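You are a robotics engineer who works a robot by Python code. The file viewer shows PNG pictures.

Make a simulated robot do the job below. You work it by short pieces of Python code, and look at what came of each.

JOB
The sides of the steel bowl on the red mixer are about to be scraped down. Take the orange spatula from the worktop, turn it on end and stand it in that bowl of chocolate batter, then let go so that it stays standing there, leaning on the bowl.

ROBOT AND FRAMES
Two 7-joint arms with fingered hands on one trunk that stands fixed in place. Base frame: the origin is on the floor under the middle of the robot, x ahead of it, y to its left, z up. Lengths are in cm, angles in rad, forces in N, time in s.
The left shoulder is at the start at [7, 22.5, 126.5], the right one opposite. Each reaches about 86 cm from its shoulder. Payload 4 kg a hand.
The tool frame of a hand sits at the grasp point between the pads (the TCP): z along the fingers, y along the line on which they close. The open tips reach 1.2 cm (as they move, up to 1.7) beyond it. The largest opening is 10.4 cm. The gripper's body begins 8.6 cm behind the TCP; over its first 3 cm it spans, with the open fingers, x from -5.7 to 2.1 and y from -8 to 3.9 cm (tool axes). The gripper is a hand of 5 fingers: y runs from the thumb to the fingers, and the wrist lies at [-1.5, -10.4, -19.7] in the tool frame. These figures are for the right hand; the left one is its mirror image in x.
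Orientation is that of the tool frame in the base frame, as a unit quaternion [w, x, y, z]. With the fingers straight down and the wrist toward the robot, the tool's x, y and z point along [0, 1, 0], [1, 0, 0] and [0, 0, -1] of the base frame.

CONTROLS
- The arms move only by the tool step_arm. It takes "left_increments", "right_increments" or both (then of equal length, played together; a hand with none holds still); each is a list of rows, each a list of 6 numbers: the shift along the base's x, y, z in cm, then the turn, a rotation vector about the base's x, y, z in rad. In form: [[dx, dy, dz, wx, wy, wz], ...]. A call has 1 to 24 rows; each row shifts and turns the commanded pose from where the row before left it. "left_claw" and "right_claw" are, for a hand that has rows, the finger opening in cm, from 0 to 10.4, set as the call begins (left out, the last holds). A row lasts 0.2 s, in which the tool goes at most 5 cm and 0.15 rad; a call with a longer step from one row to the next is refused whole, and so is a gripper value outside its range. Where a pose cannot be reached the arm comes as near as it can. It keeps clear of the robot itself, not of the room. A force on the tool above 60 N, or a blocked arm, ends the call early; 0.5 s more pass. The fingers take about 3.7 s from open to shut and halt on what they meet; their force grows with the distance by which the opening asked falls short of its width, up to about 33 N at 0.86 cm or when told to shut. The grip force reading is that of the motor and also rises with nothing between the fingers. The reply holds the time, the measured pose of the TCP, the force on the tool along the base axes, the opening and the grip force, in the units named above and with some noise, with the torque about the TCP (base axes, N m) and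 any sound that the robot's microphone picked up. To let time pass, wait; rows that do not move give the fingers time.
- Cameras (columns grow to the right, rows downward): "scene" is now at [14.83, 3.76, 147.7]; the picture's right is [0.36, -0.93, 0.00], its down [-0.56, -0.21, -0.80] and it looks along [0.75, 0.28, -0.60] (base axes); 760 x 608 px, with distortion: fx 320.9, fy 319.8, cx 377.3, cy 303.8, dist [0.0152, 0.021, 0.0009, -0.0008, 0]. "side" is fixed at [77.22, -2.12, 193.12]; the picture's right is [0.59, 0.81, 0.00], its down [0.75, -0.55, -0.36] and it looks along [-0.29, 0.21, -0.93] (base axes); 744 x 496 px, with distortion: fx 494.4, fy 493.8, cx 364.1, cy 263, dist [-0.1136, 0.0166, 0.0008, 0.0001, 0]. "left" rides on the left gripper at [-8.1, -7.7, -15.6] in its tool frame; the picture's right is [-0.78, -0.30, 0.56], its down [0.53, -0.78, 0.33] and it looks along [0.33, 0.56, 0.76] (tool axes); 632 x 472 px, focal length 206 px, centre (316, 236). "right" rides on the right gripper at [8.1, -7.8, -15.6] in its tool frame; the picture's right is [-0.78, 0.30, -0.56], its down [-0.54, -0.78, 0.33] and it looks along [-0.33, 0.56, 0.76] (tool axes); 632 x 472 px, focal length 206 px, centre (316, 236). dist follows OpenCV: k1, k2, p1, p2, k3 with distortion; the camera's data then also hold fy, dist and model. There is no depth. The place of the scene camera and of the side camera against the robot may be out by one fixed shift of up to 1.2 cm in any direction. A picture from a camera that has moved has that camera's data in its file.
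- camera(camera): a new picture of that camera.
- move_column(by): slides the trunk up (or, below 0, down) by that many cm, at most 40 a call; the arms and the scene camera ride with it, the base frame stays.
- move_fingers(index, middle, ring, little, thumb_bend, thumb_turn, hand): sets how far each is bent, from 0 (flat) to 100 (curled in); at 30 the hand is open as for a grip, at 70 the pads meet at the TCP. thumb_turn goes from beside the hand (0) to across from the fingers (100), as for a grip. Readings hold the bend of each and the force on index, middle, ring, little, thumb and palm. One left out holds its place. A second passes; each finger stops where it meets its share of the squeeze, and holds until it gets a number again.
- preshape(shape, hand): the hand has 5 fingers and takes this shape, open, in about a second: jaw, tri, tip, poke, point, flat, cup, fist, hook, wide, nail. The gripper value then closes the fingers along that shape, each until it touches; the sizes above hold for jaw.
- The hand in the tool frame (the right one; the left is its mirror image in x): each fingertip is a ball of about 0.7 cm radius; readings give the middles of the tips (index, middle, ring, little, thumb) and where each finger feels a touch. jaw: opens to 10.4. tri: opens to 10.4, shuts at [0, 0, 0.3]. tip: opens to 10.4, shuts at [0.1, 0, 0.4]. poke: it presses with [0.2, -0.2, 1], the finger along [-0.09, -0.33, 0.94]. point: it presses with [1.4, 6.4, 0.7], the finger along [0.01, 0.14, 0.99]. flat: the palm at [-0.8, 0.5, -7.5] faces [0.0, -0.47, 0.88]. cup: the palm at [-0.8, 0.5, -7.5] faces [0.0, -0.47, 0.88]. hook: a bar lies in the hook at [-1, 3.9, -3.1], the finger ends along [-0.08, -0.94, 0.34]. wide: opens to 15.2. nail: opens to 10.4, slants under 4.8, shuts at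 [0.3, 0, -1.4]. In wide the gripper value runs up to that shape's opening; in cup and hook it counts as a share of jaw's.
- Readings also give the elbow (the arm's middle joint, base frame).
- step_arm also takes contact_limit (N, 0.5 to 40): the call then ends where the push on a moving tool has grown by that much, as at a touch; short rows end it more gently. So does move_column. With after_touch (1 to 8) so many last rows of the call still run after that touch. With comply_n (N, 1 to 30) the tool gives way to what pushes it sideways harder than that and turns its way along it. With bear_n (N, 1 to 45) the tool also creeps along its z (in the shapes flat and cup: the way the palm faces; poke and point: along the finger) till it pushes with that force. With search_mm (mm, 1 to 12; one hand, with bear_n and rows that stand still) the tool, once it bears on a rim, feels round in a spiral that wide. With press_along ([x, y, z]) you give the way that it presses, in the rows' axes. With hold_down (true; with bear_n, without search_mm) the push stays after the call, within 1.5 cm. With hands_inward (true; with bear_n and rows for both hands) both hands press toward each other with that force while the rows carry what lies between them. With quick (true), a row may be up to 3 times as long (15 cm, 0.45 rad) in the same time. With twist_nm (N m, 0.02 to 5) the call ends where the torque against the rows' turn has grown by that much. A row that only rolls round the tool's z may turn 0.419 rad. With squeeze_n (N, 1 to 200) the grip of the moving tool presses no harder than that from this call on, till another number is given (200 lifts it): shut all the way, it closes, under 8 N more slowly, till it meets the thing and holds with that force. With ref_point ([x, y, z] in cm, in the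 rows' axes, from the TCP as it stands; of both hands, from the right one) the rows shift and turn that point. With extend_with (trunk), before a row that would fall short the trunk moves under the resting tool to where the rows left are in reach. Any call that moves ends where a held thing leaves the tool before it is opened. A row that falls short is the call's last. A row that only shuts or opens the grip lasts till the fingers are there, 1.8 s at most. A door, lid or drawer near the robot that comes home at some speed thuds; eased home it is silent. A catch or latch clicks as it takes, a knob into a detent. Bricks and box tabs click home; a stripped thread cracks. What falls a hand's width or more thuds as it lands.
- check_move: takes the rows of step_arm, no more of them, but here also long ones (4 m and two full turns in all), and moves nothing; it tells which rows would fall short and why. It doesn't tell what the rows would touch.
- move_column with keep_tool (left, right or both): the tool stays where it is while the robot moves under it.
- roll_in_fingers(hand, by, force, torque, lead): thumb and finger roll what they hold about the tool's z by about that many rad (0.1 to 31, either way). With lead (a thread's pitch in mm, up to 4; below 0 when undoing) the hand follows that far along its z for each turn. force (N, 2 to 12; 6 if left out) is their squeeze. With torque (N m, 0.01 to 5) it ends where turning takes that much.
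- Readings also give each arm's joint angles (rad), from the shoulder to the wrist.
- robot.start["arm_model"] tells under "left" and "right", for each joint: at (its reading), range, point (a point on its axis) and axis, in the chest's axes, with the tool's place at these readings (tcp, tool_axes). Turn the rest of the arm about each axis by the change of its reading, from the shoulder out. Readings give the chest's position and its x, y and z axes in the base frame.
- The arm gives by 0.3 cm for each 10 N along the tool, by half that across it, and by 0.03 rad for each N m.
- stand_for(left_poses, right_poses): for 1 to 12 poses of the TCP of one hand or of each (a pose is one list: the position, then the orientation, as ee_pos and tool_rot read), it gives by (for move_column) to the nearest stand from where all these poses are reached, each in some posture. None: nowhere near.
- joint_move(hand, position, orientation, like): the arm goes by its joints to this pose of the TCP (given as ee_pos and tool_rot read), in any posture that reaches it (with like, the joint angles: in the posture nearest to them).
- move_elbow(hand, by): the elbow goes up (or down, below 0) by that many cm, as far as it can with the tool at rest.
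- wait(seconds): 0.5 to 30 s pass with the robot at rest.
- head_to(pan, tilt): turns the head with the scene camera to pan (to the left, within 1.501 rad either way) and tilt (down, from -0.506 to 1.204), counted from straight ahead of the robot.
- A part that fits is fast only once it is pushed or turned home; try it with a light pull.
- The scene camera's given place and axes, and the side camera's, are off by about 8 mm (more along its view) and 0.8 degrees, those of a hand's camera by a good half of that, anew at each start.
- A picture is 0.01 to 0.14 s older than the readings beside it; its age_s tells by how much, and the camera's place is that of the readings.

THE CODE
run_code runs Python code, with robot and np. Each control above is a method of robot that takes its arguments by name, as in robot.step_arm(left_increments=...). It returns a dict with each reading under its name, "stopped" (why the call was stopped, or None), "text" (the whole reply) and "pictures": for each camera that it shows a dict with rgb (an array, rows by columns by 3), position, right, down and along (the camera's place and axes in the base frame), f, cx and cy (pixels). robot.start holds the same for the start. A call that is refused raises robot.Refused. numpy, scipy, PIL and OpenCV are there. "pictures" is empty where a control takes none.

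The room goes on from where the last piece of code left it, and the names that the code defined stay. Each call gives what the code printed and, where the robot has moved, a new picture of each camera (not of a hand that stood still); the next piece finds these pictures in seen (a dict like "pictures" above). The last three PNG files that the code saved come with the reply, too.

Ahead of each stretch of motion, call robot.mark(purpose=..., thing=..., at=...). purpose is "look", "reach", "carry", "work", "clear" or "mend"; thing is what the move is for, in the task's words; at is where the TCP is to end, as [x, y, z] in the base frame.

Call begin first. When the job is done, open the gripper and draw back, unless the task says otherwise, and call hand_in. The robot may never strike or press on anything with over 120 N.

Request:
begin()

```text
The code runs in /workdir/runs/start0.
time_s: 0.0
left_ee_pos: [42.57, 31.71, 133.99]
left_tool_rot: [0.002, 0.706, 0.708, -0.001]
left_wrist_force: [0.2, 0.3, -0.7]
left_torque: [0.09, -0.01, 0.02]
left_gripper_width: 10.36
left_gripper_force: 0.0
left_shape: jaw
left_bend: [30.0, 30.0, 30.0, 30.0, 30.0, 97.0]
left_finger forces: [0.0, 0.0, 0.1, 0.0, 0.0, 0.1]
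left_fingertips: [[-0.61, 5.83, 0.3], [1.1, 5.96, 0.35], [2.84, 6.05, 0.03], [4.27, 5.66, -1.91], [0.04, -5.9, 0.19]]
left_joint angles: [0.044, 2.108, 0.572, 1.977, 1.941, -1.316, 0.665]
left_elbow: [8.08, 50.57, 144.22]
right_ee_pos: [37.25, -3.01, 137.76]
right_tool_rot: [0.0, 0.707, 0.707, 0.0]
right_wrist_force: [-0.3, -0.4, 0.4]
right_torque: [0.01, 0.02, -0.01]
right_gripper_width: 10.41
right_gripper_force: 0.1
right_shape: jaw
right_bend: [30.0, 30.0, 30.0, 30.0, 30.0, 97.0]
right_finger forces: [0.0, 0.1, 0.0, 0.0, 0.0, 0.1]
right_fingertips: [[0.59, 5.82, 0.31], [-1.16, 5.94, 0.4], [-2.82, 5.88, -0.05], [-4.32, 5.71, -1.89], [-0.01, -5.95, 0.19]]
right_joint angles: [2.496, 0.443, -1.48, 1.881, -1.264, 1.691, -1.674]
right_elbow: [25.36, -35.0, 151.16]
trunk travel left (down, up): [-76.0, 18.0]
chest position: [0.11, 0.06, 126.46]
chest axes: [[1.0, 0.0004, -0.0001], [-0.0004, 1.0, -0.0001], [0.0001, 0.0001, 1.0]]
head pan, tilt: [0.363, 0.644]
at 0 s; pictures: scene, right, left, side
```

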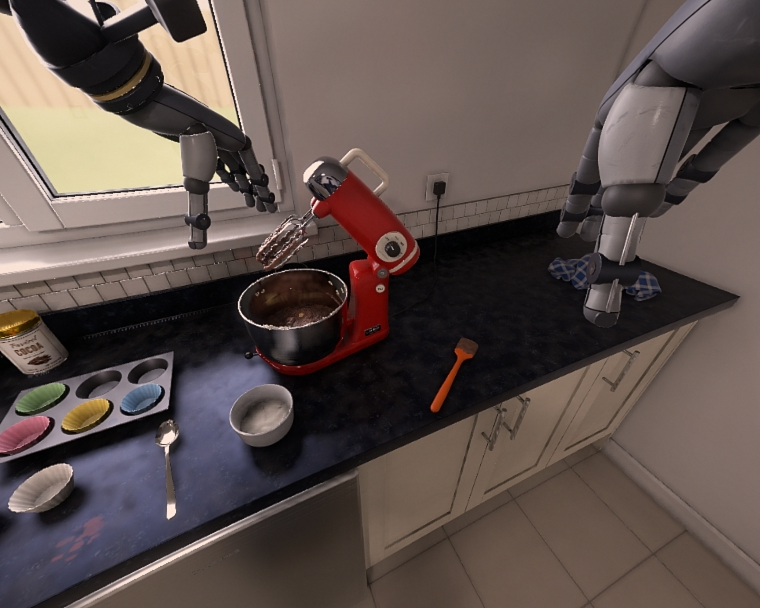

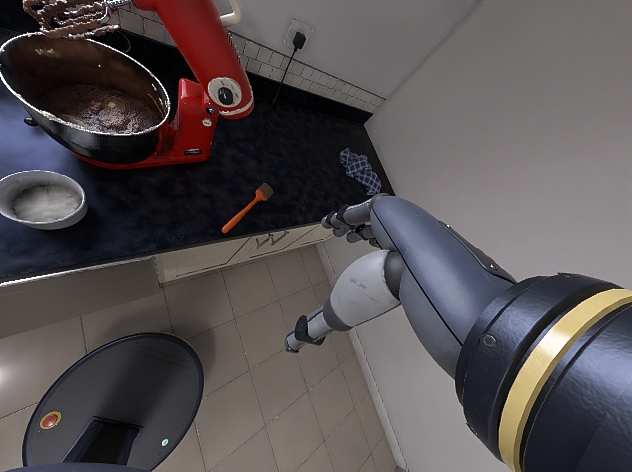

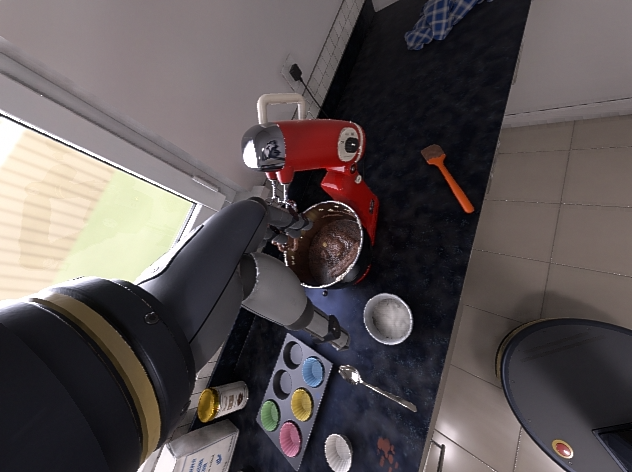

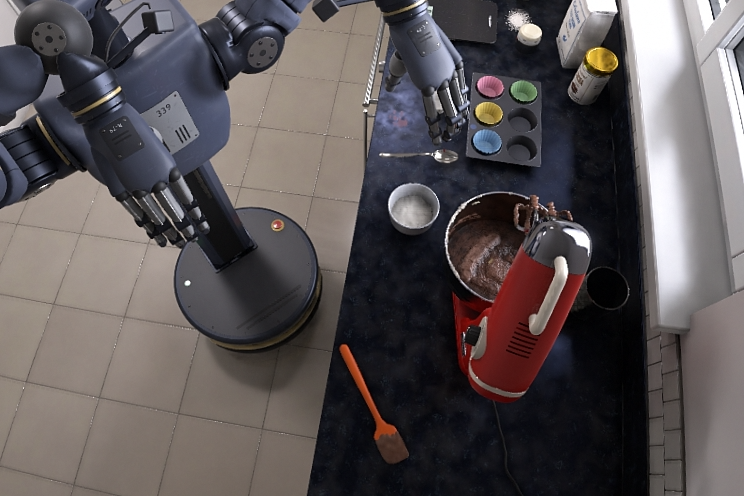

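```python
import cv2, json
from PIL import Image
S=robot.start
print(S.keys())
for k,p in S['pictures'].items():
    print(k,{a:(b if a!='rgb' else b.shape) for a,b in p.items()})
print(S['arm_model'])
P0=S['pictures']
def crop(p,box,name,s=4,gain=1.0):
    x0,y0,x1,y1=box
    im=np.array(p['rgb'])[y0:y1,x0:x1].astype(np.uint8)
    im=cv2.resize(im,None,fx=s,fy=s,interpolation=cv2.INTER_CUBIC)
    if gain!=1: im=(255*(im/255.)**(1/gain)).astype(np.uint8)
    Image.fromarray(im).save(name)
crop(P0['scene'],(220,130,500,430),'a.png',4,1.4)
crop(P0['side'],(320,170,640,480),'b.png',4,1.4)
crop(P0['left'],(230,80,500,320),'c.png',4,1.4)
```

```text
dict_keys(['stopped', 'text', 'time_s', 'left_ee_pos', 'left_tool_rot', 'left_wrist_force', 'left_torque', 'left_gripper_width', 'left_gripper_force', 'left_shape', 'left_bend', 'left_finger forces', 'left_fingertips', 'left_joint angles', 'left_elbow', 'right_ee_pos', 'right_tool_rot', 'right_wrist_force', 'right_torque', 'right_gripper_width', 'right_gripper_force', 'right_shape', 'right_bend', 'right_finger forces', 'right_fingertips', 'right_joint angles', 'right_elbow', 'trunk travel left (down, up)', 'chest position', 'chest axes', 'head pan, tilt', 'pictures', 'arm_model'])
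scene {'position': array([ 14.83,   3.76, 147.7 ]), 'right': array([ 3.563e-01, -9.344e-01,  1.000e-04]), 'down': array([-0.5608, -0.2139, -0.7998]), 'along': array([ 0.7474,  0.2849, -0.6002]), 'f': 320.9, 'cx': 377.3, 'cy': 303.8, 'fy': 319.8, 'dist': array([ 0.0152,  0.021 ,  0.0009, -0.0008,  0.    ]), 'model': 'radial', 'age_s': 0.068, 'rgb': (608, 760, 3)}
right {'position': array([ 29.58,   5.15, 153.36]), 'right': array([ 0.2973, -0.7752,  0.5574]), 'down': array([-0.7764, -0.5361, -0.3313]), 'along': array([ 0.5555, -0.3343, -0.7613]), 'f': 206.2, 'cx': 316.0, 'cy': 236.0, 'age_s': 0.093, 'rgb': (472, 632, 3)}
left {'position': array([ 34.82,  23.63, 149.46]), 'right': array([-0.2937, -0.7778, -0.5556]), 'down': array([-0.7776,  0.5325, -0.3343]), 'along': array([ 0.5559,  0.3338, -0.7613]), 'f': 206.2, 'cx': 316.0, 'cy': 236.0, 'age_s': 0.071, 'rgb': (472, 632, 3)}
side {'position': array([ 77.22,  -2.12, 193.12]), 'right': array([0.5912, 0.8065, 0.    ]), 'down': array([ 0.7536, -0.5524, -0.3563]), 'along': array([-0.2874,  0.2107, -0.9344]), 'f': 494.4, 'cx': 364.1, 'cy': 263.0, 'fy': 493.8, 'dist': array([-1.136e-01,  1.660e-02,  8.000e-04,  1.000e-04,  0.000e+00]), 'model': 'radial', 'age_s': 0.098, 'rgb': (496, 744, 3)}
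{'left': {'at': [0.04416, 2.10749, 0.57264, 1.97798, 1.94028, -1.3158, 0.66445], 'range': [[-1.15192, 2.96706], [-0.40143, 2.56563], [-2.56563, 2.56563], [0.03491, 2.51327], [-2.86234, 2.86234], [-2.00713, 2.00713], [-3.00197, 3.00197]], 'point': [[6.98, 15.48, 0.01], [6.98, 22.48, 0.01], [6.76, 30.99, 5.07], [7.87, 50.29, 17.88], [16.03, 45.75, 21.78], [32.07, 33.21, 27.24], [35.39, 33.21, 22.85]], 'axis': [[0.0, -1.0, -0.0001], [0.999, 0.0, 0.0443], [0.0226, -0.8593, -0.5109], [0.5733, 0.4298, -0.6976], [-0.761, 0.5948, -0.2589], [-0.4902, -0.7887, -0.3711], [-0.6031, -0.0004, 0.7976]], 'slides': [False, False, False, False, False, False, False], 'tcp': [42.55, 31.71, 7.53], 'tool_axes': [[-0.0021, 1.0, -0.001], [1.0, 0.0021, 0.0017], [0.0017, -0.001, -1.0]]}, 'right': {'at': [2.49582, 0.44419, -1.47934, 1.88146, -1.26397, 1.69053, -1.67412], 'range': [[-1.15192, 2.96706], [-0.40143, 2.56563], [-2.56563, 2.56563], [0.03491, 2.51327], [-2.86234, 2.86234], [-2.00713, 2.00713], [-3.00197, 3.00197]], 'point': [[6.98, -15.52, 0.01], [6.98, -22.52, 0.0], [12.36, -26.77, 7.14], [25.28, -34.9, 24.6], [26.52, -25.37, 27.77], [26.72, -4.55, 31.09], [30.03, -4.55, 26.7]], 'axis': [[0.0, -1.0, -0.0001], [0.7987, 0.0001, -0.6017], [0.5434, -0.4297, 0.7212], [-0.819, -0.0826, 0.5678], [0.0095, 0.9875, 0.1573], [-0.7943, 0.103, -0.5987], [0.6019, 0.0005, -0.7985]], 'slides': [False, False, False, False, False, False, False], 'tcp': [37.17, -3.04, 11.37], 'tool_axes': [[-0.0004, 1.0, 0.0003], [1.0, 0.0004, 0.0001], [0.0001, 0.0003, -1.0]]}}
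at 0 s; pictures: a.png, b.png, c.png
```

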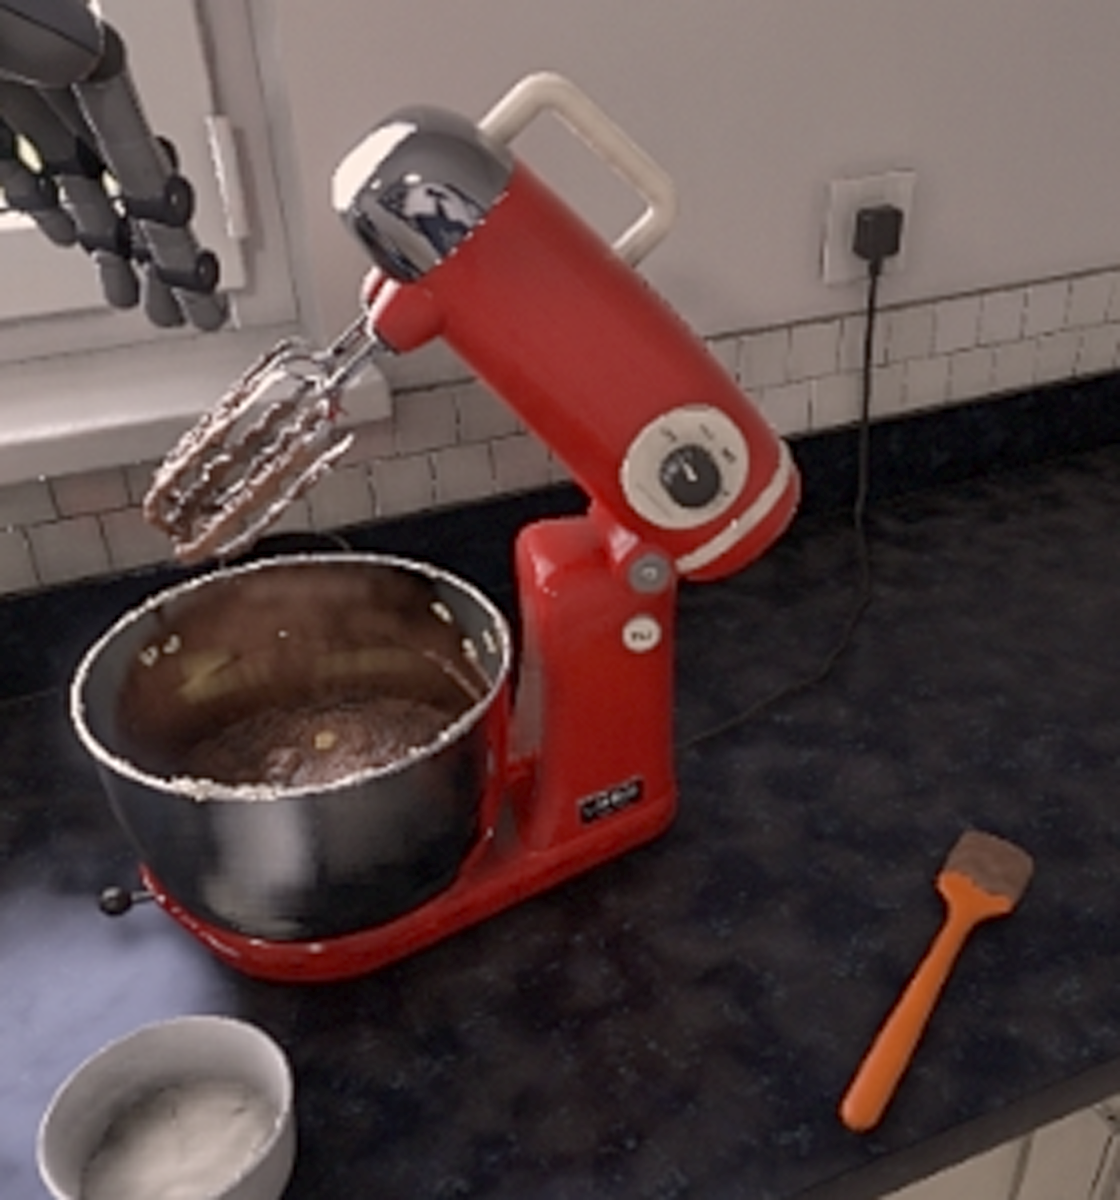

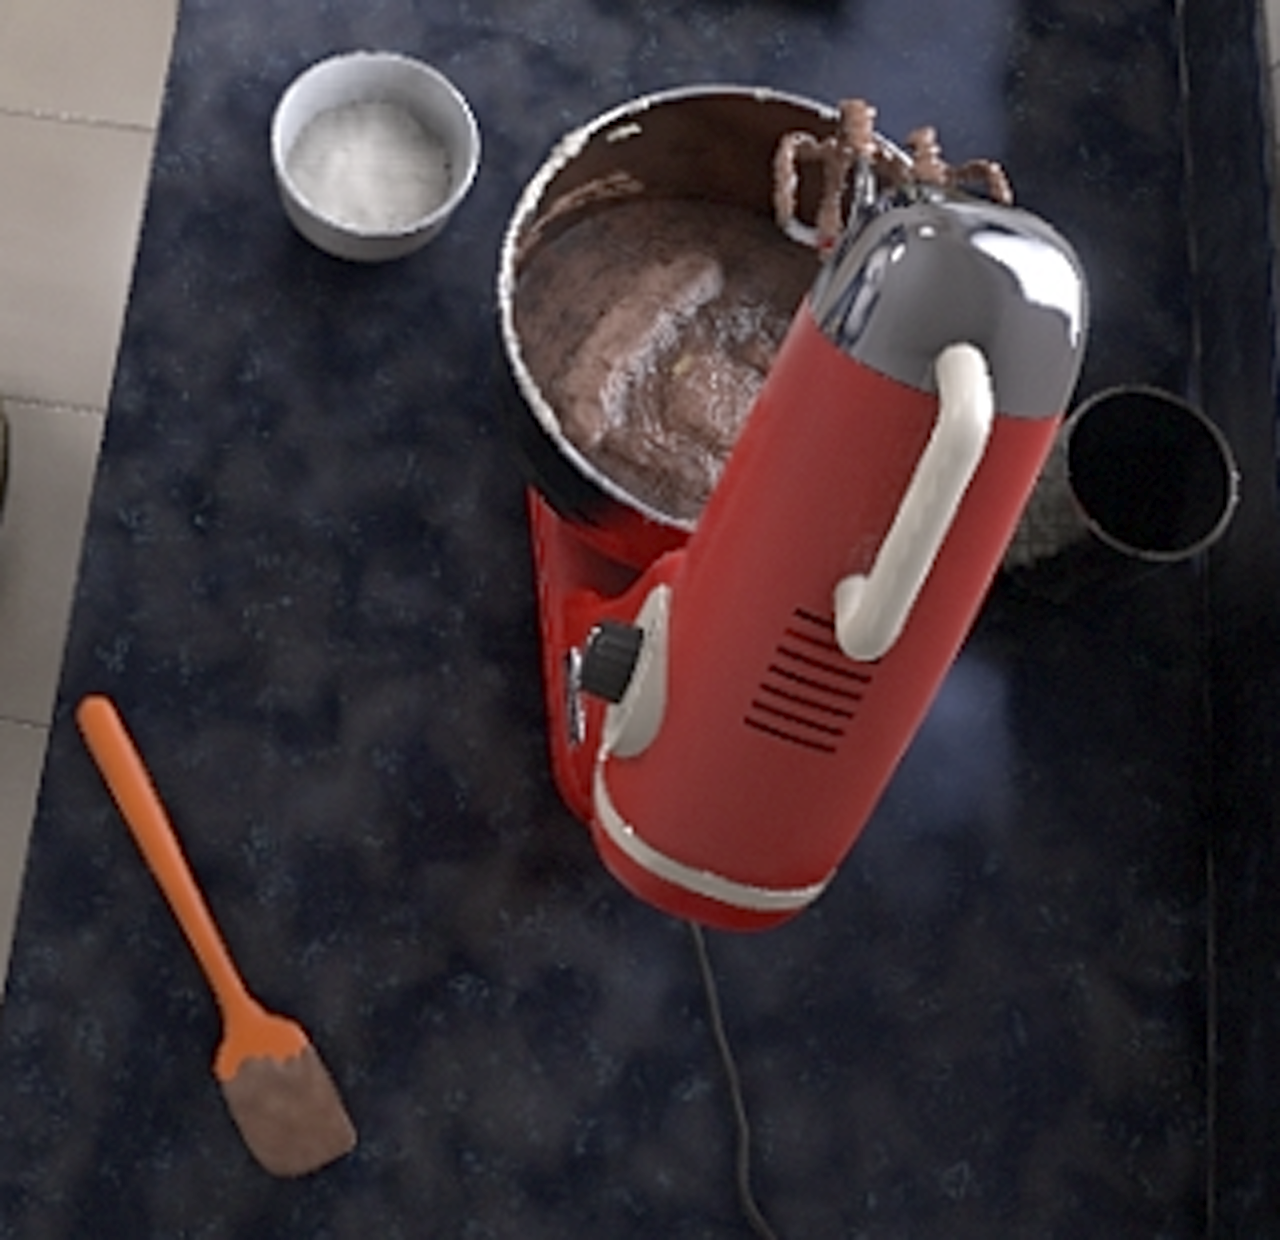

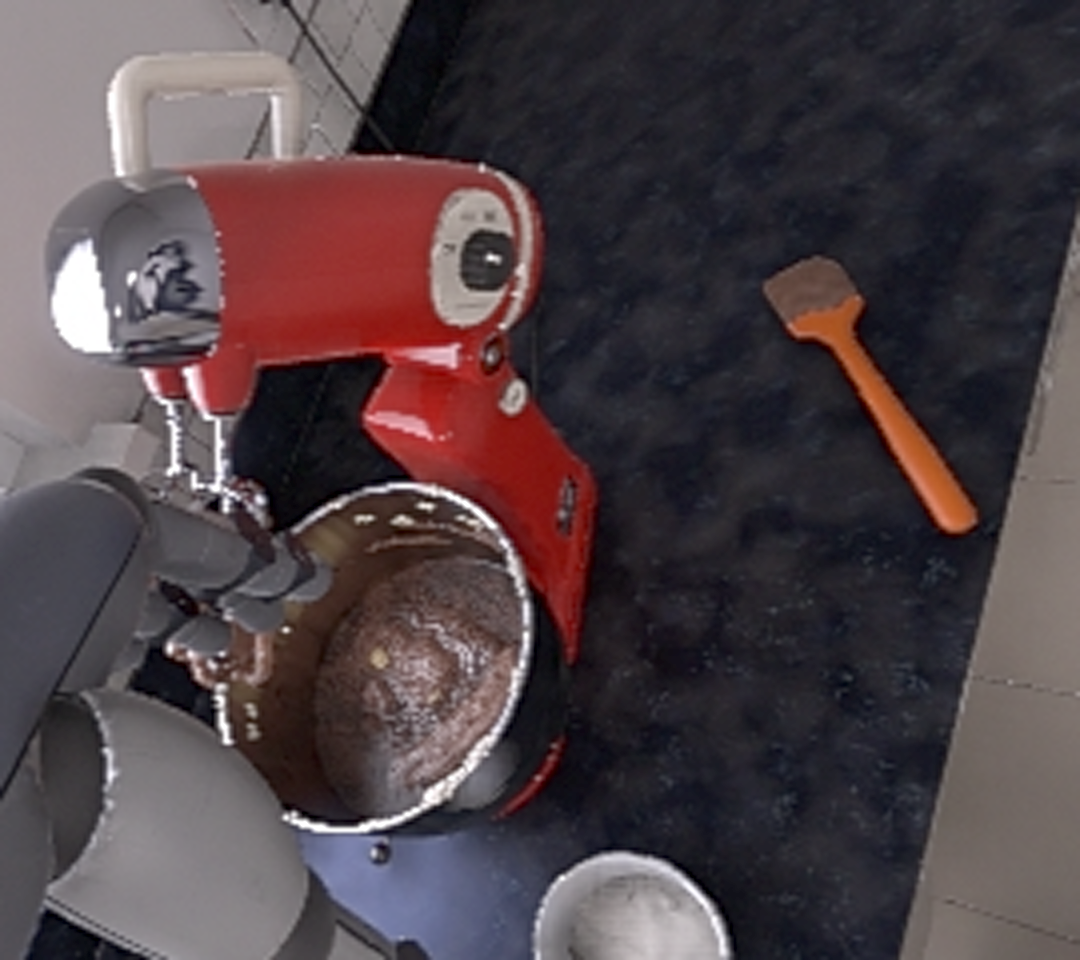

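```python
from scipy.spatial.transform import Rotation as Rot
from scipy.optimize import least_squares
def Kd(p):
    K=np.array([[p['f'],0,p['cx']],[0,p.get('fy',p['f']),p['cy']],[0,0,1.]])
    d=np.array(p.get('dist',np.zeros(5)),float)
    return K,d
def RC(p):
    R=np.array([p['right'],p['down'],p['along']],float)
    u,_,v=np.linalg.svd(R); return u@v
def ray(p,uv):
    K,d=Kd(p)
    n=cv2.undistortPoints(np.array([[uv]],float),K,d)[0,0]
    v=RC(p).T@np.array([n[0],n[1],1]); return np.array(p['position'],float),v/np.linalg.norm(v)
def proj(p,X):
    K,d=Kd(p)
    Xc=(np.atleast_2d(X)-p['position'])@RC(p).T
    return cv2.projectPoints(Xc.astype(float),np.zeros(3),np.zeros(3),K,d)[0][:,0]
def tri(obs):
    A=np.zeros((3,3));b=np.zeros(3);rs=[]
    for p,uv in obs:
        o,v=ray(p,uv);M=np.eye(3)-np.outer(v,v);A+=M;b+=M@o;rs.append((o,M))
    X=np.linalg.solve(A,b)
    return X,[round(float(np.linalg.norm(M@(X-o))),2) for o,M in rs]
def onz(p,uv,z):
    o,v=ray(p,uv);return o+v*(z-o[2])/v[2]
def gcrop(p,box,s=8,gain=1.4,step=10,pts=None):
    x0,y0,x1,y1=box
    im=np.array(p['rgb'])[y0:y1,x0:x1].astype(np.uint8)
    im=cv2.resize(im,None,fx=s,fy=s,interpolation=cv2.INTER_CUBIC)
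    im=np.ascontiguousarray((255*(im/255.)**(1/gain)).astype(np.uint8))
    for x in range((x0//step+1)*step,x1,step):
        X=int((x-x0+.5)*s);cv2.line(im,(X,0),(X,8),(0,255,0),1);cv2.putText(im,str(x),(X-12,20),0,.4,(0,255,0))
        for y in range((y0//step+1)*step,y1,step):
            cv2.circle(im,(X,int((y-y0+.5)*s)),1,(0,255,0),-1)
    for y in range((y0//step+1)*step,y1,step):
        Y=int((y-y0+.5)*s);cv2.putText(im,str(y),(0,Y+4),0,.4,(0,255,0))
    if pts is not None:
        for u,v in pts:
            cv2.circle(im,(int((u-x0+.5)*s),int((v-y0+.5)*s)),2,(0,255,255),-1)
    return im
def save(ims,name):
    if not isinstance(ims,list): ims=[ims]
    H=max(i.shape[0] for i in ims)
    Image.fromarray(np.hstack([np.pad(i,((0,H-i.shape[0]),(0,4),(0,0))) for i in ims])).save(name)
save([gcrop(P0['scene'],(415,325,495,425)),gcrop(P0['side'],(330,335,420,475))],'a.png')
save([gcrop(P0['left'],(410,135,485,225)),gcrop(P0['right'],(210,170,285,245))],'b.png')
save(gcrop(P0['right'],(0,0,280,240),4,step=20),'c.png')
```

```text
at 0 s; pictures: a.png, b.png, c.png
```

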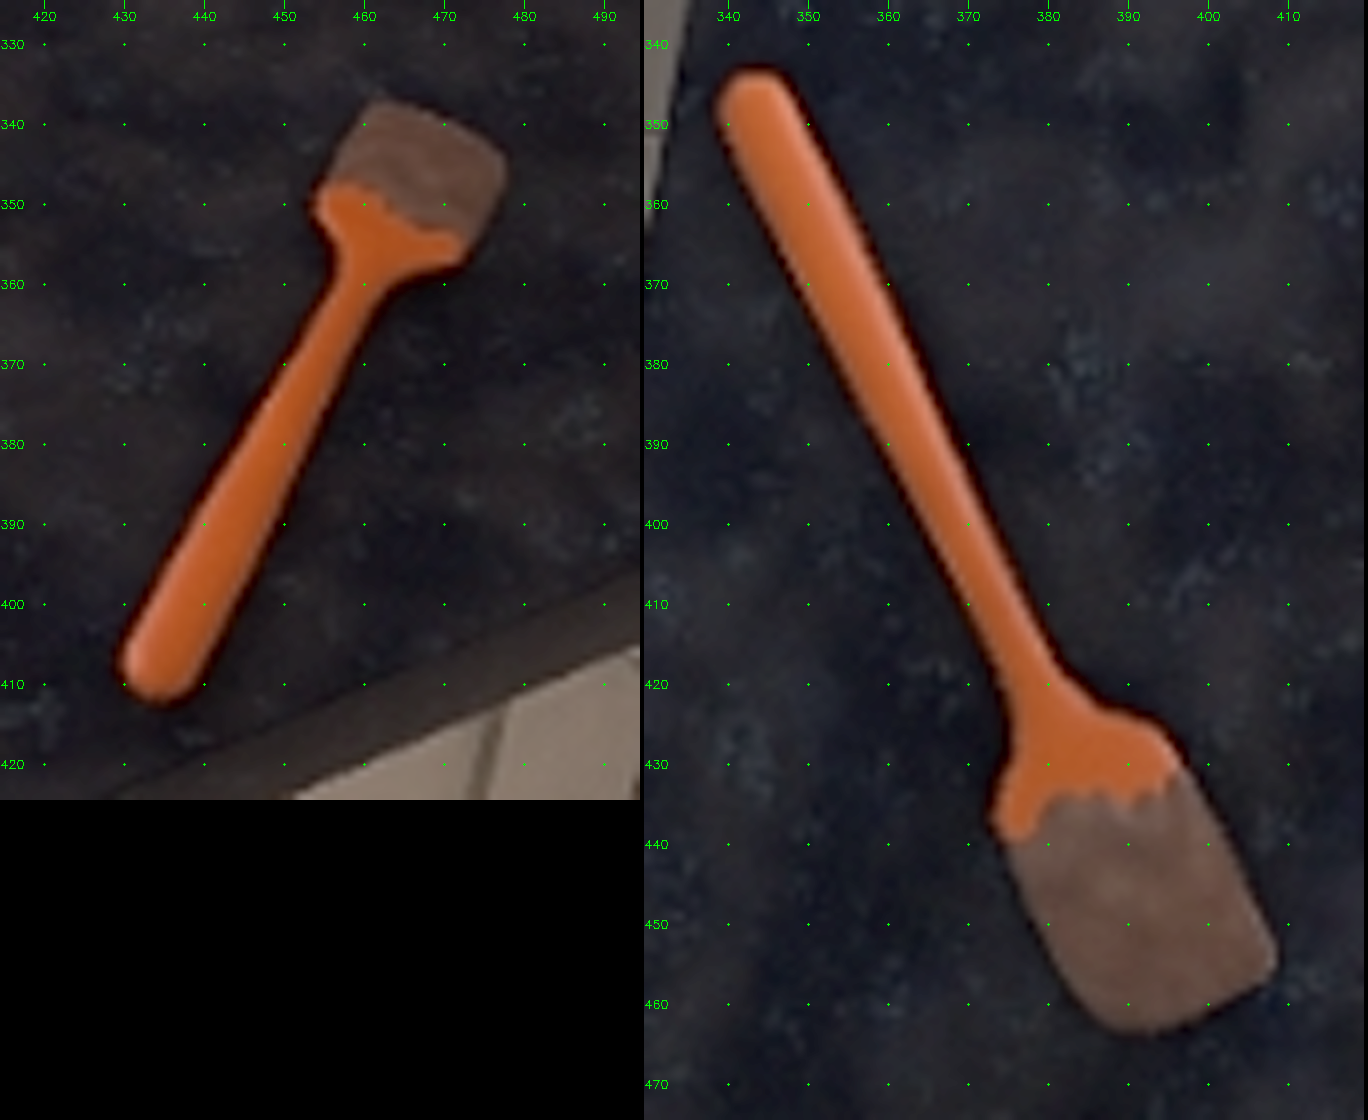

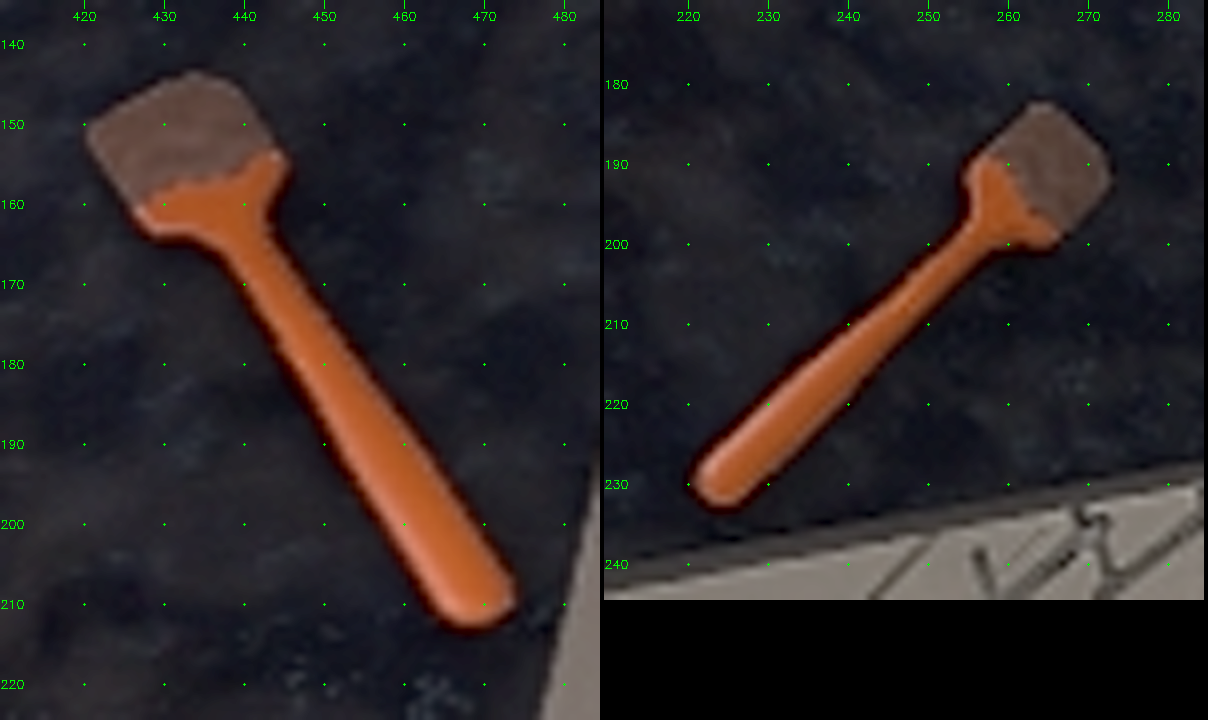

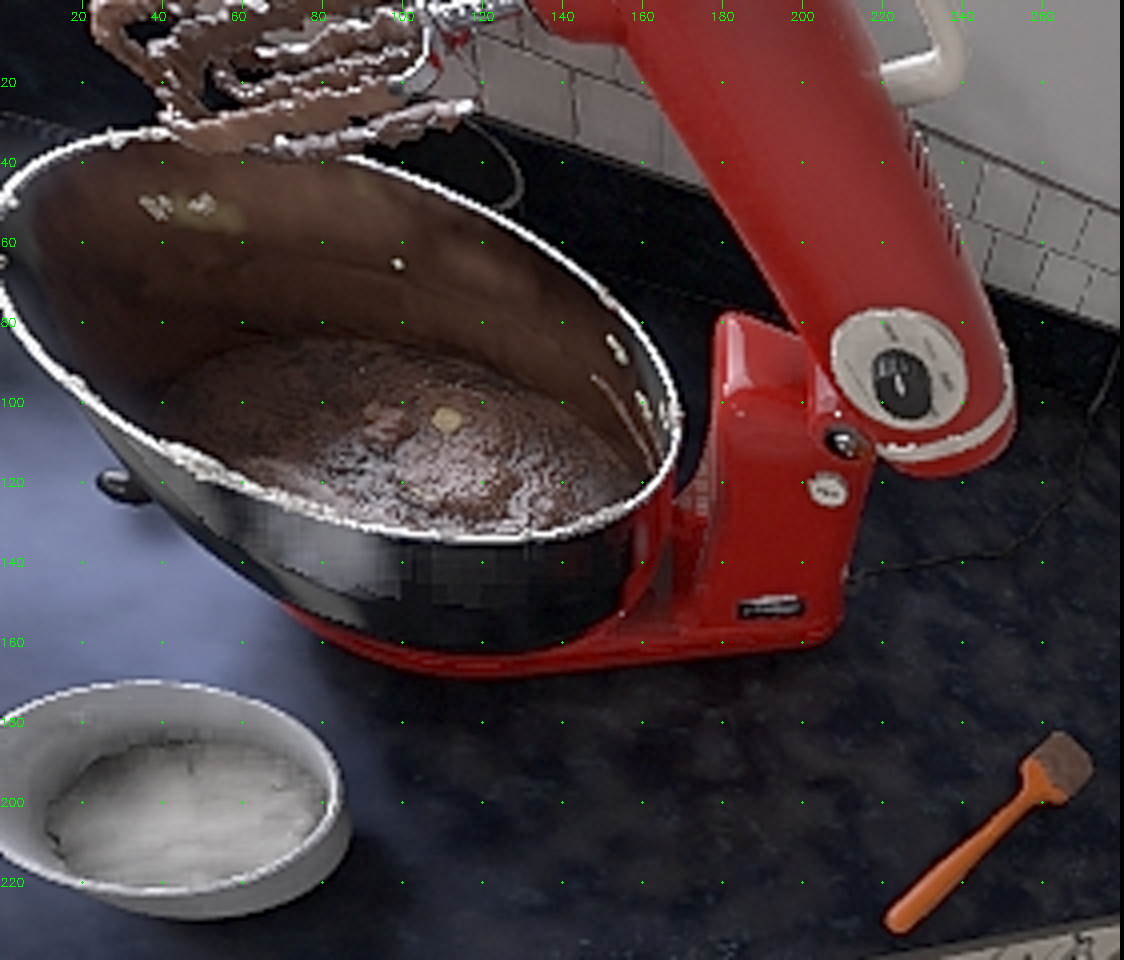

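```python
np.set_printoptions(precision=2,suppress=True)
sc,sd,lf,rt=P0['scene'],P0['side'],P0['left'],P0['right']
F={'hend':{'scene':(433.8,408.5),'side':(342.8,345.5),'left':(469.5,210),'right':(223.5,230.3)},
'corner':{'scene':(461.5,337.3),'side':(408,456),'left':(420.6,150.5),'right':(264,182.3)},
'neck':{'scene':(459.5,360),'side':(378.3,420),'left':(440.5,165.5),'right':(256.5,199.5)},
'shL':{'scene':(454.5,348),'side':(397,430.5),'left':(426.5,160),'right':(257,189)},
'shR':{'scene':(473,355),'side':(374.7,440),'left':(444.5,153),'right':(267,199)},
}
for k,o in F.items():
    print(k,tri([(P0[c],uv) for c,uv in o.items()]), tri([(P0[c],uv) for c,uv in o.items() if c in('left','right')]),tri([(P0[c],uv) for c,uv in o.items() if c in('scene','side')]))
save(gcrop(sc,(225,140,425,385),5),'a.png')
save(gcrop(sd,(435,180,635,410),5),'b.png')
save(gcrop(lf,(230,85,420,310),5),'c.png')
```

```text
hend (array([57.83,  6.95, 89.06]), [0.38, 0.38, 0.19, 0.2]) (array([58.05,  6.97, 89.03]), [0.01, 0.01]) (array([57.65,  6.93, 88.85]), [0.31, 0.31])
corner (array([83.77,  4.81, 88.17]), [0.74, 0.72, 0.41, 0.5]) (array([82.51,  5.21, 90.22]), [0.06, 0.06]) (array([83.71,  4.73, 87.43]), [0.58, 0.58])
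neck (array([74.59,  3.97, 88.57]), [0.65, 0.48, 0.14, 0.45]) (array([74.71,  4.  , 88.93]), [0.15, 0.15]) (array([74.43,  3.99, 88.03]), [0.44, 0.44])
shL (array([78.53,  5.79, 88.84]), [0.93, 0.52, 0.56, 0.39]) (array([78.33,  5.87, 89.87]), [0.09, 0.09]) (array([78.37,  5.86, 87.9 ]), [0.49, 0.49])
shR (array([77.31,  1.  , 88.86]), [0.72, 0.46, 0.2, 0.43]) (array([77.32,  1.03, 89.37]), [0.11, 0.11]) (array([77.19,  1.05, 88.24]), [0.47, 0.47])
at 0 s; pictures: a.png, b.png, c.png
```

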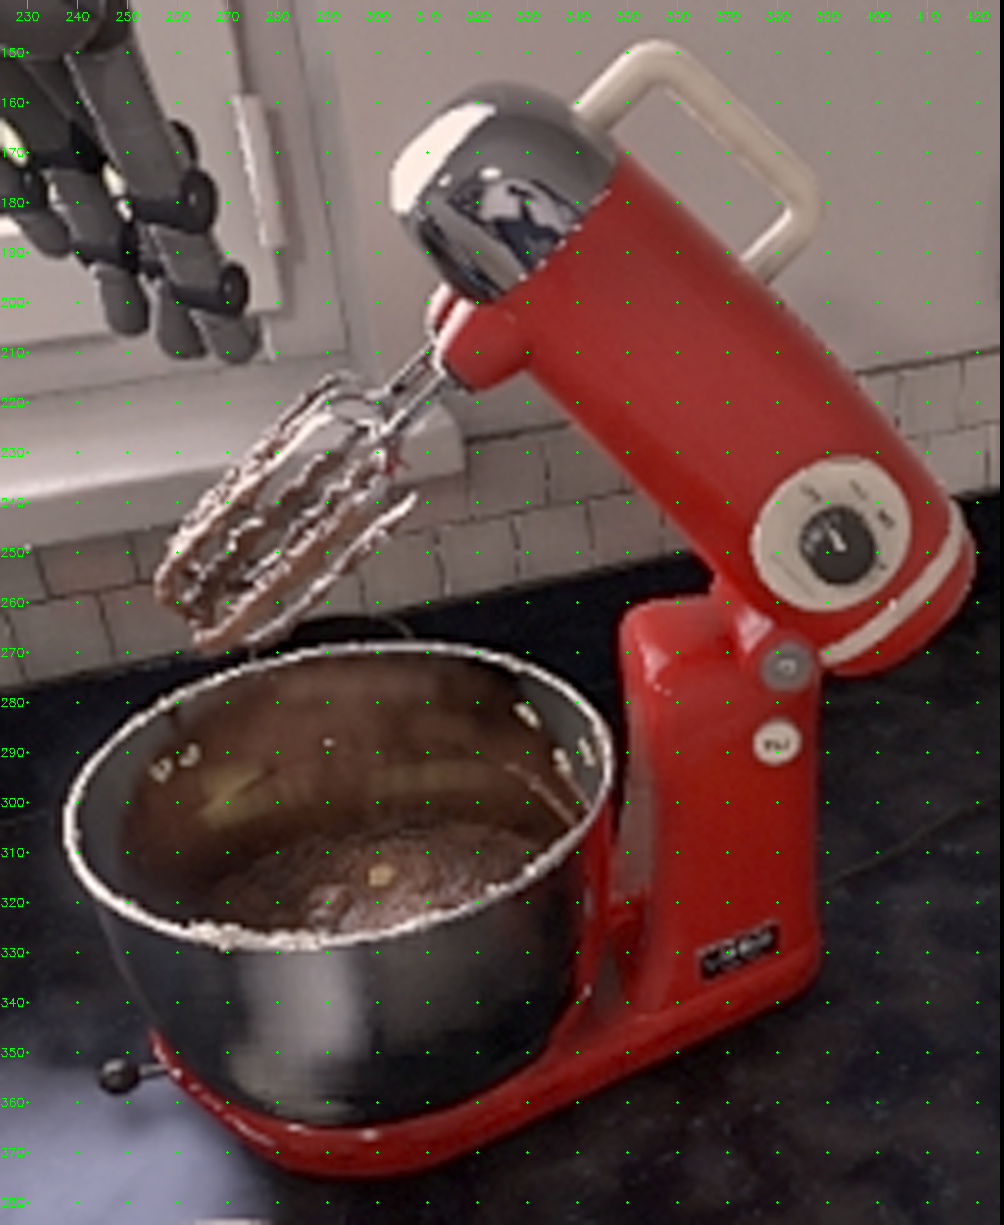

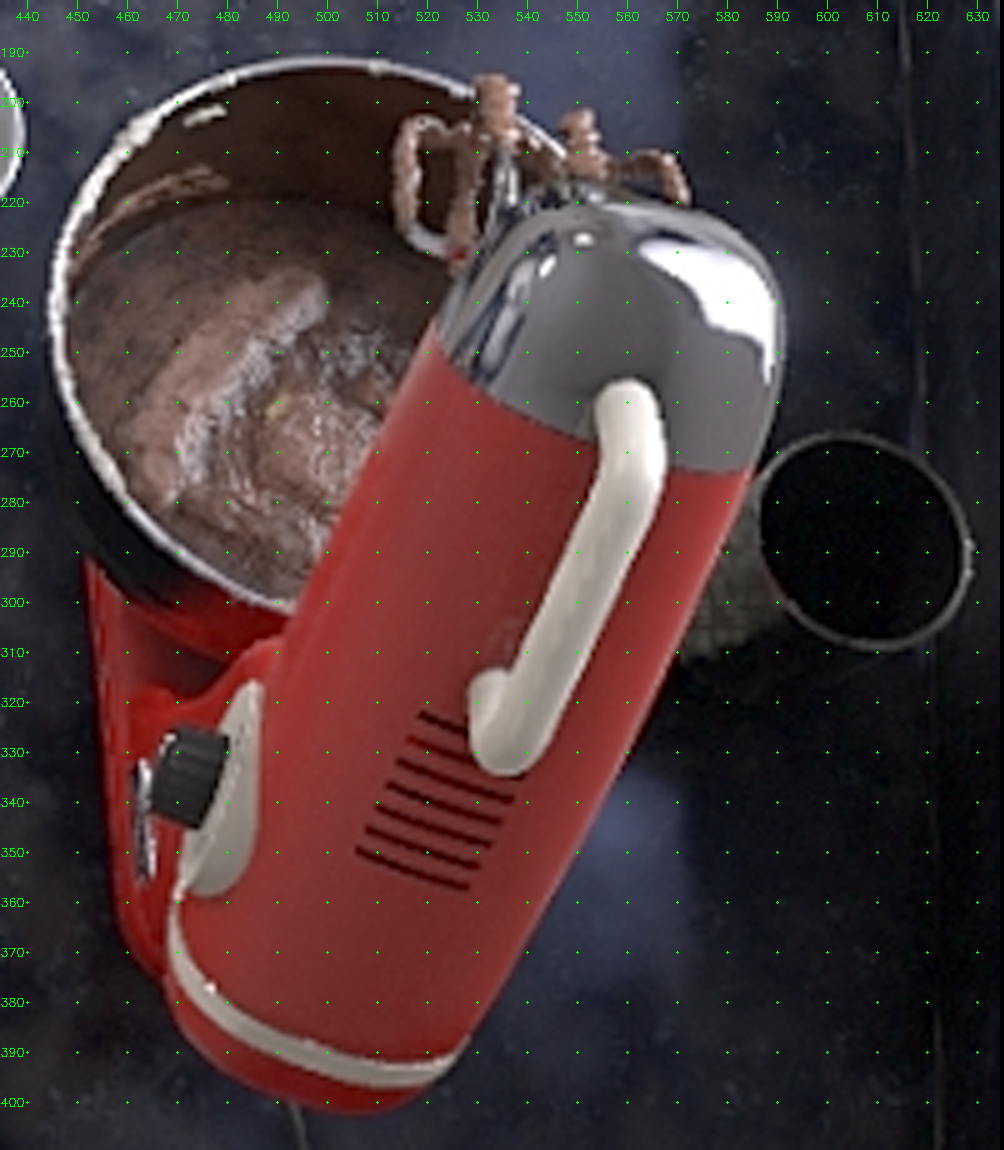

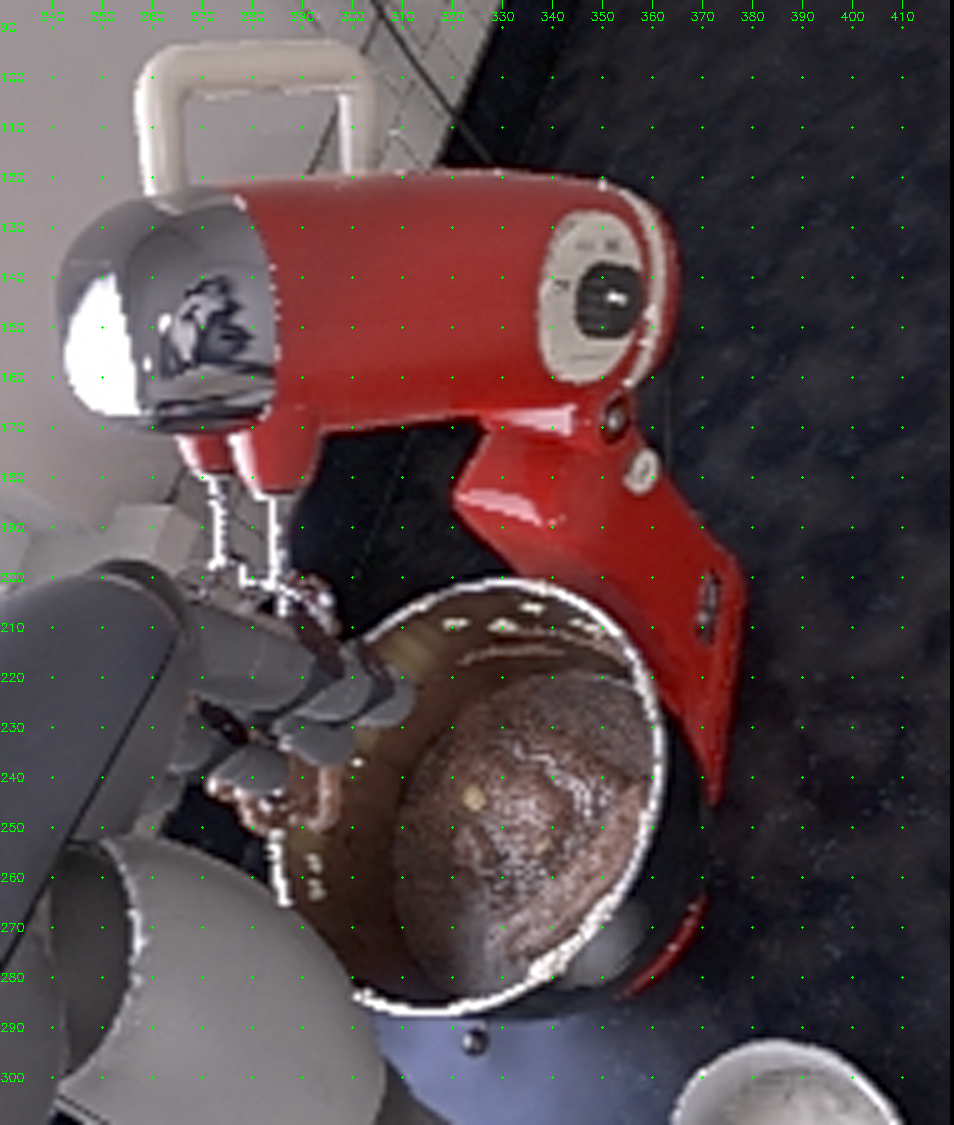

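```python
F.update({
'tilt':{'scene':(379.7,288),'left':(358,178.7),'right':(206.5,122)},
'hinge':{'scene':(381.7,272.5),'left':(352.5,168),'right':(210.5,109.7)},
'lever':{'scene':(248,354.7),'left':(324.6,293),'right':(29,120.5)},
'butter':{'scene':(300.5,314.7),'left':(324.4,244),'right':(111,104.3),'side':(490,261.5)},
'knob':{'scene':(392.5,249),'left':(352.5,144.7),'right':(225,96),'side':(468.5,334.5)},
'label':{'scene':(372.3,329.8),'left':(371.3,205.7),'right':(192.3,151.3),'side':(463,343)},
})
RIM={'scene':[(238.5,305),(243,292),(260,279),(280,271.5),(305,268.7),(325,271),(340,279),(346,291),(340,306),(325,316.5),(300,325.5),(280,327.7),(260,325),(245,318)],
'side':[(445.7,240),(449,222),(462,206),(480,195.5),(500,192),(520,195),(545,208.5),(449,260),(460,280),(475,294),(490,301)],
'left':[(304,211.5),(315,204),(330,201),(345,204.5),(356,215),(361,232),(359,250),(350,268),(335,281),(315,287),(302,284),(284.7,255),(286.5,264)],
'right':[(2,48),(15,37.5),(35,32.5),(90,39.7),(120,51),(150,72),(164,90),(168.5,105),(163,121),(145,131.5),(120,134),(90,130.5),(60,121.5),(30,103.5),(5,80)]}
cams=['scene','side','left','right']
def adj(p,d):
    q=dict(p);R=Rot.from_rotvec(d[3:]).as_matrix()
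    q['position']=p['position']+d[:3]
    for k in('right','down','along'):q[k]=R@p[k]
    return q
keys=list(F)
X0=np.array([tri([(P0[c],uv) for c,uv in F[k].items()])[0] for k in keys])
def res(x):
    D=x[:24].reshape(4,6);X=x[28:].reshape(-1,3);cx,cy,cz,r=x[24:28]
    Q={c:adj(P0[c],D[i]) for i,c in enumerate(cams)};out=[]
    for i,c in enumerate(cams):
        s=1 if i<2 else .5
        out+=list(D[i,:3]/(.6*s))+list(D[i,3:]/(.008*s))
    for k,Xi in zip(keys,X):
        for c,uv in F[k].items(): out+=list((proj(Q[c],Xi)[0]-uv)/.8)
    for c in cams:
        for uv in RIM[c]:
            Y=onz(Q[c],uv,cz);out.append((np.hypot(Y[0]-cx,Y[1]-cy)-r)/.2)
    return np.array(out)
sol=least_squares(res,np.r_[np.zeros(24),68,40,105,11,X0.ravel()],loss='soft_l1')
x=sol.x;D=x[:24].reshape(4,6);print(np.c_[D[:,:3],np.degrees(D[:,3:])],x[24:28],np.sqrt(np.mean(sol.fun**2)))
for k,Xi in zip(keys,x[28:].reshape(-1,3)):print(k,Xi)
Q={c:adj(P0[c],D[i]) for i,c in enumerate(cams)}
def qR(q): return Rot.from_quat([q[1],q[2],q[3],q[0]]).as_matrix()
def Rq(R):
    q=Rot.from_matrix(R).as_quat();return [float(q[3]),float(q[0]),float(q[1]),float(q[2])]
def tips(r,h): return np.array(r[h+'_ee_pos'])+np.array(r[h+'_fingertips'])@qR(r[h+'_tool_rot']).T
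T=np.vstack([tips(S,'left'),tips(S,'right')])
save([gcrop(sc,(170,150,300,270),5,pts=proj(Q['scene'],T)),gcrop(sc,(540,190,680,340),5,pts=proj(Q['scene'],T))],'a.png')
save([gcrop(sd,(370,50,490,170),5,pts=proj(Q['side'],T)),gcrop(sd,(100,160,230,270),5,pts=proj(Q['side'],T))],'b.png')
```

```text
[[-0.46 -0.57  0.06  0.65 -0.9  -0.33]
 [-0.26  0.73  0.11  0.02  0.04  0.37]
 [ 0.1  -0.02 -0.02 -0.15  0.11  0.11]
 [ 0.06  0.   -0.02  0.17  0.06 -0.2 ]] [ 63.43  41.68 107.6   11.64] 1.2065708157352795
hend [57.55  7.11 90.35]
corner [83.19  4.93 89.45]
neck [74.09  4.18 89.82]
shL [77.97  5.97 90.07]
shR [76.8   1.26 90.06]
tilt [ 73.78  25.08 106.67]
hinge [ 73.76  24.66 111.02]
lever [56.17 52.98 91.71]
butter [ 64.1   40.95 102.12]
knob [ 72.77  21.83 117.72]
label [72.23 26.61 94.69]
at 0 s; pictures: a.png, b.png
```

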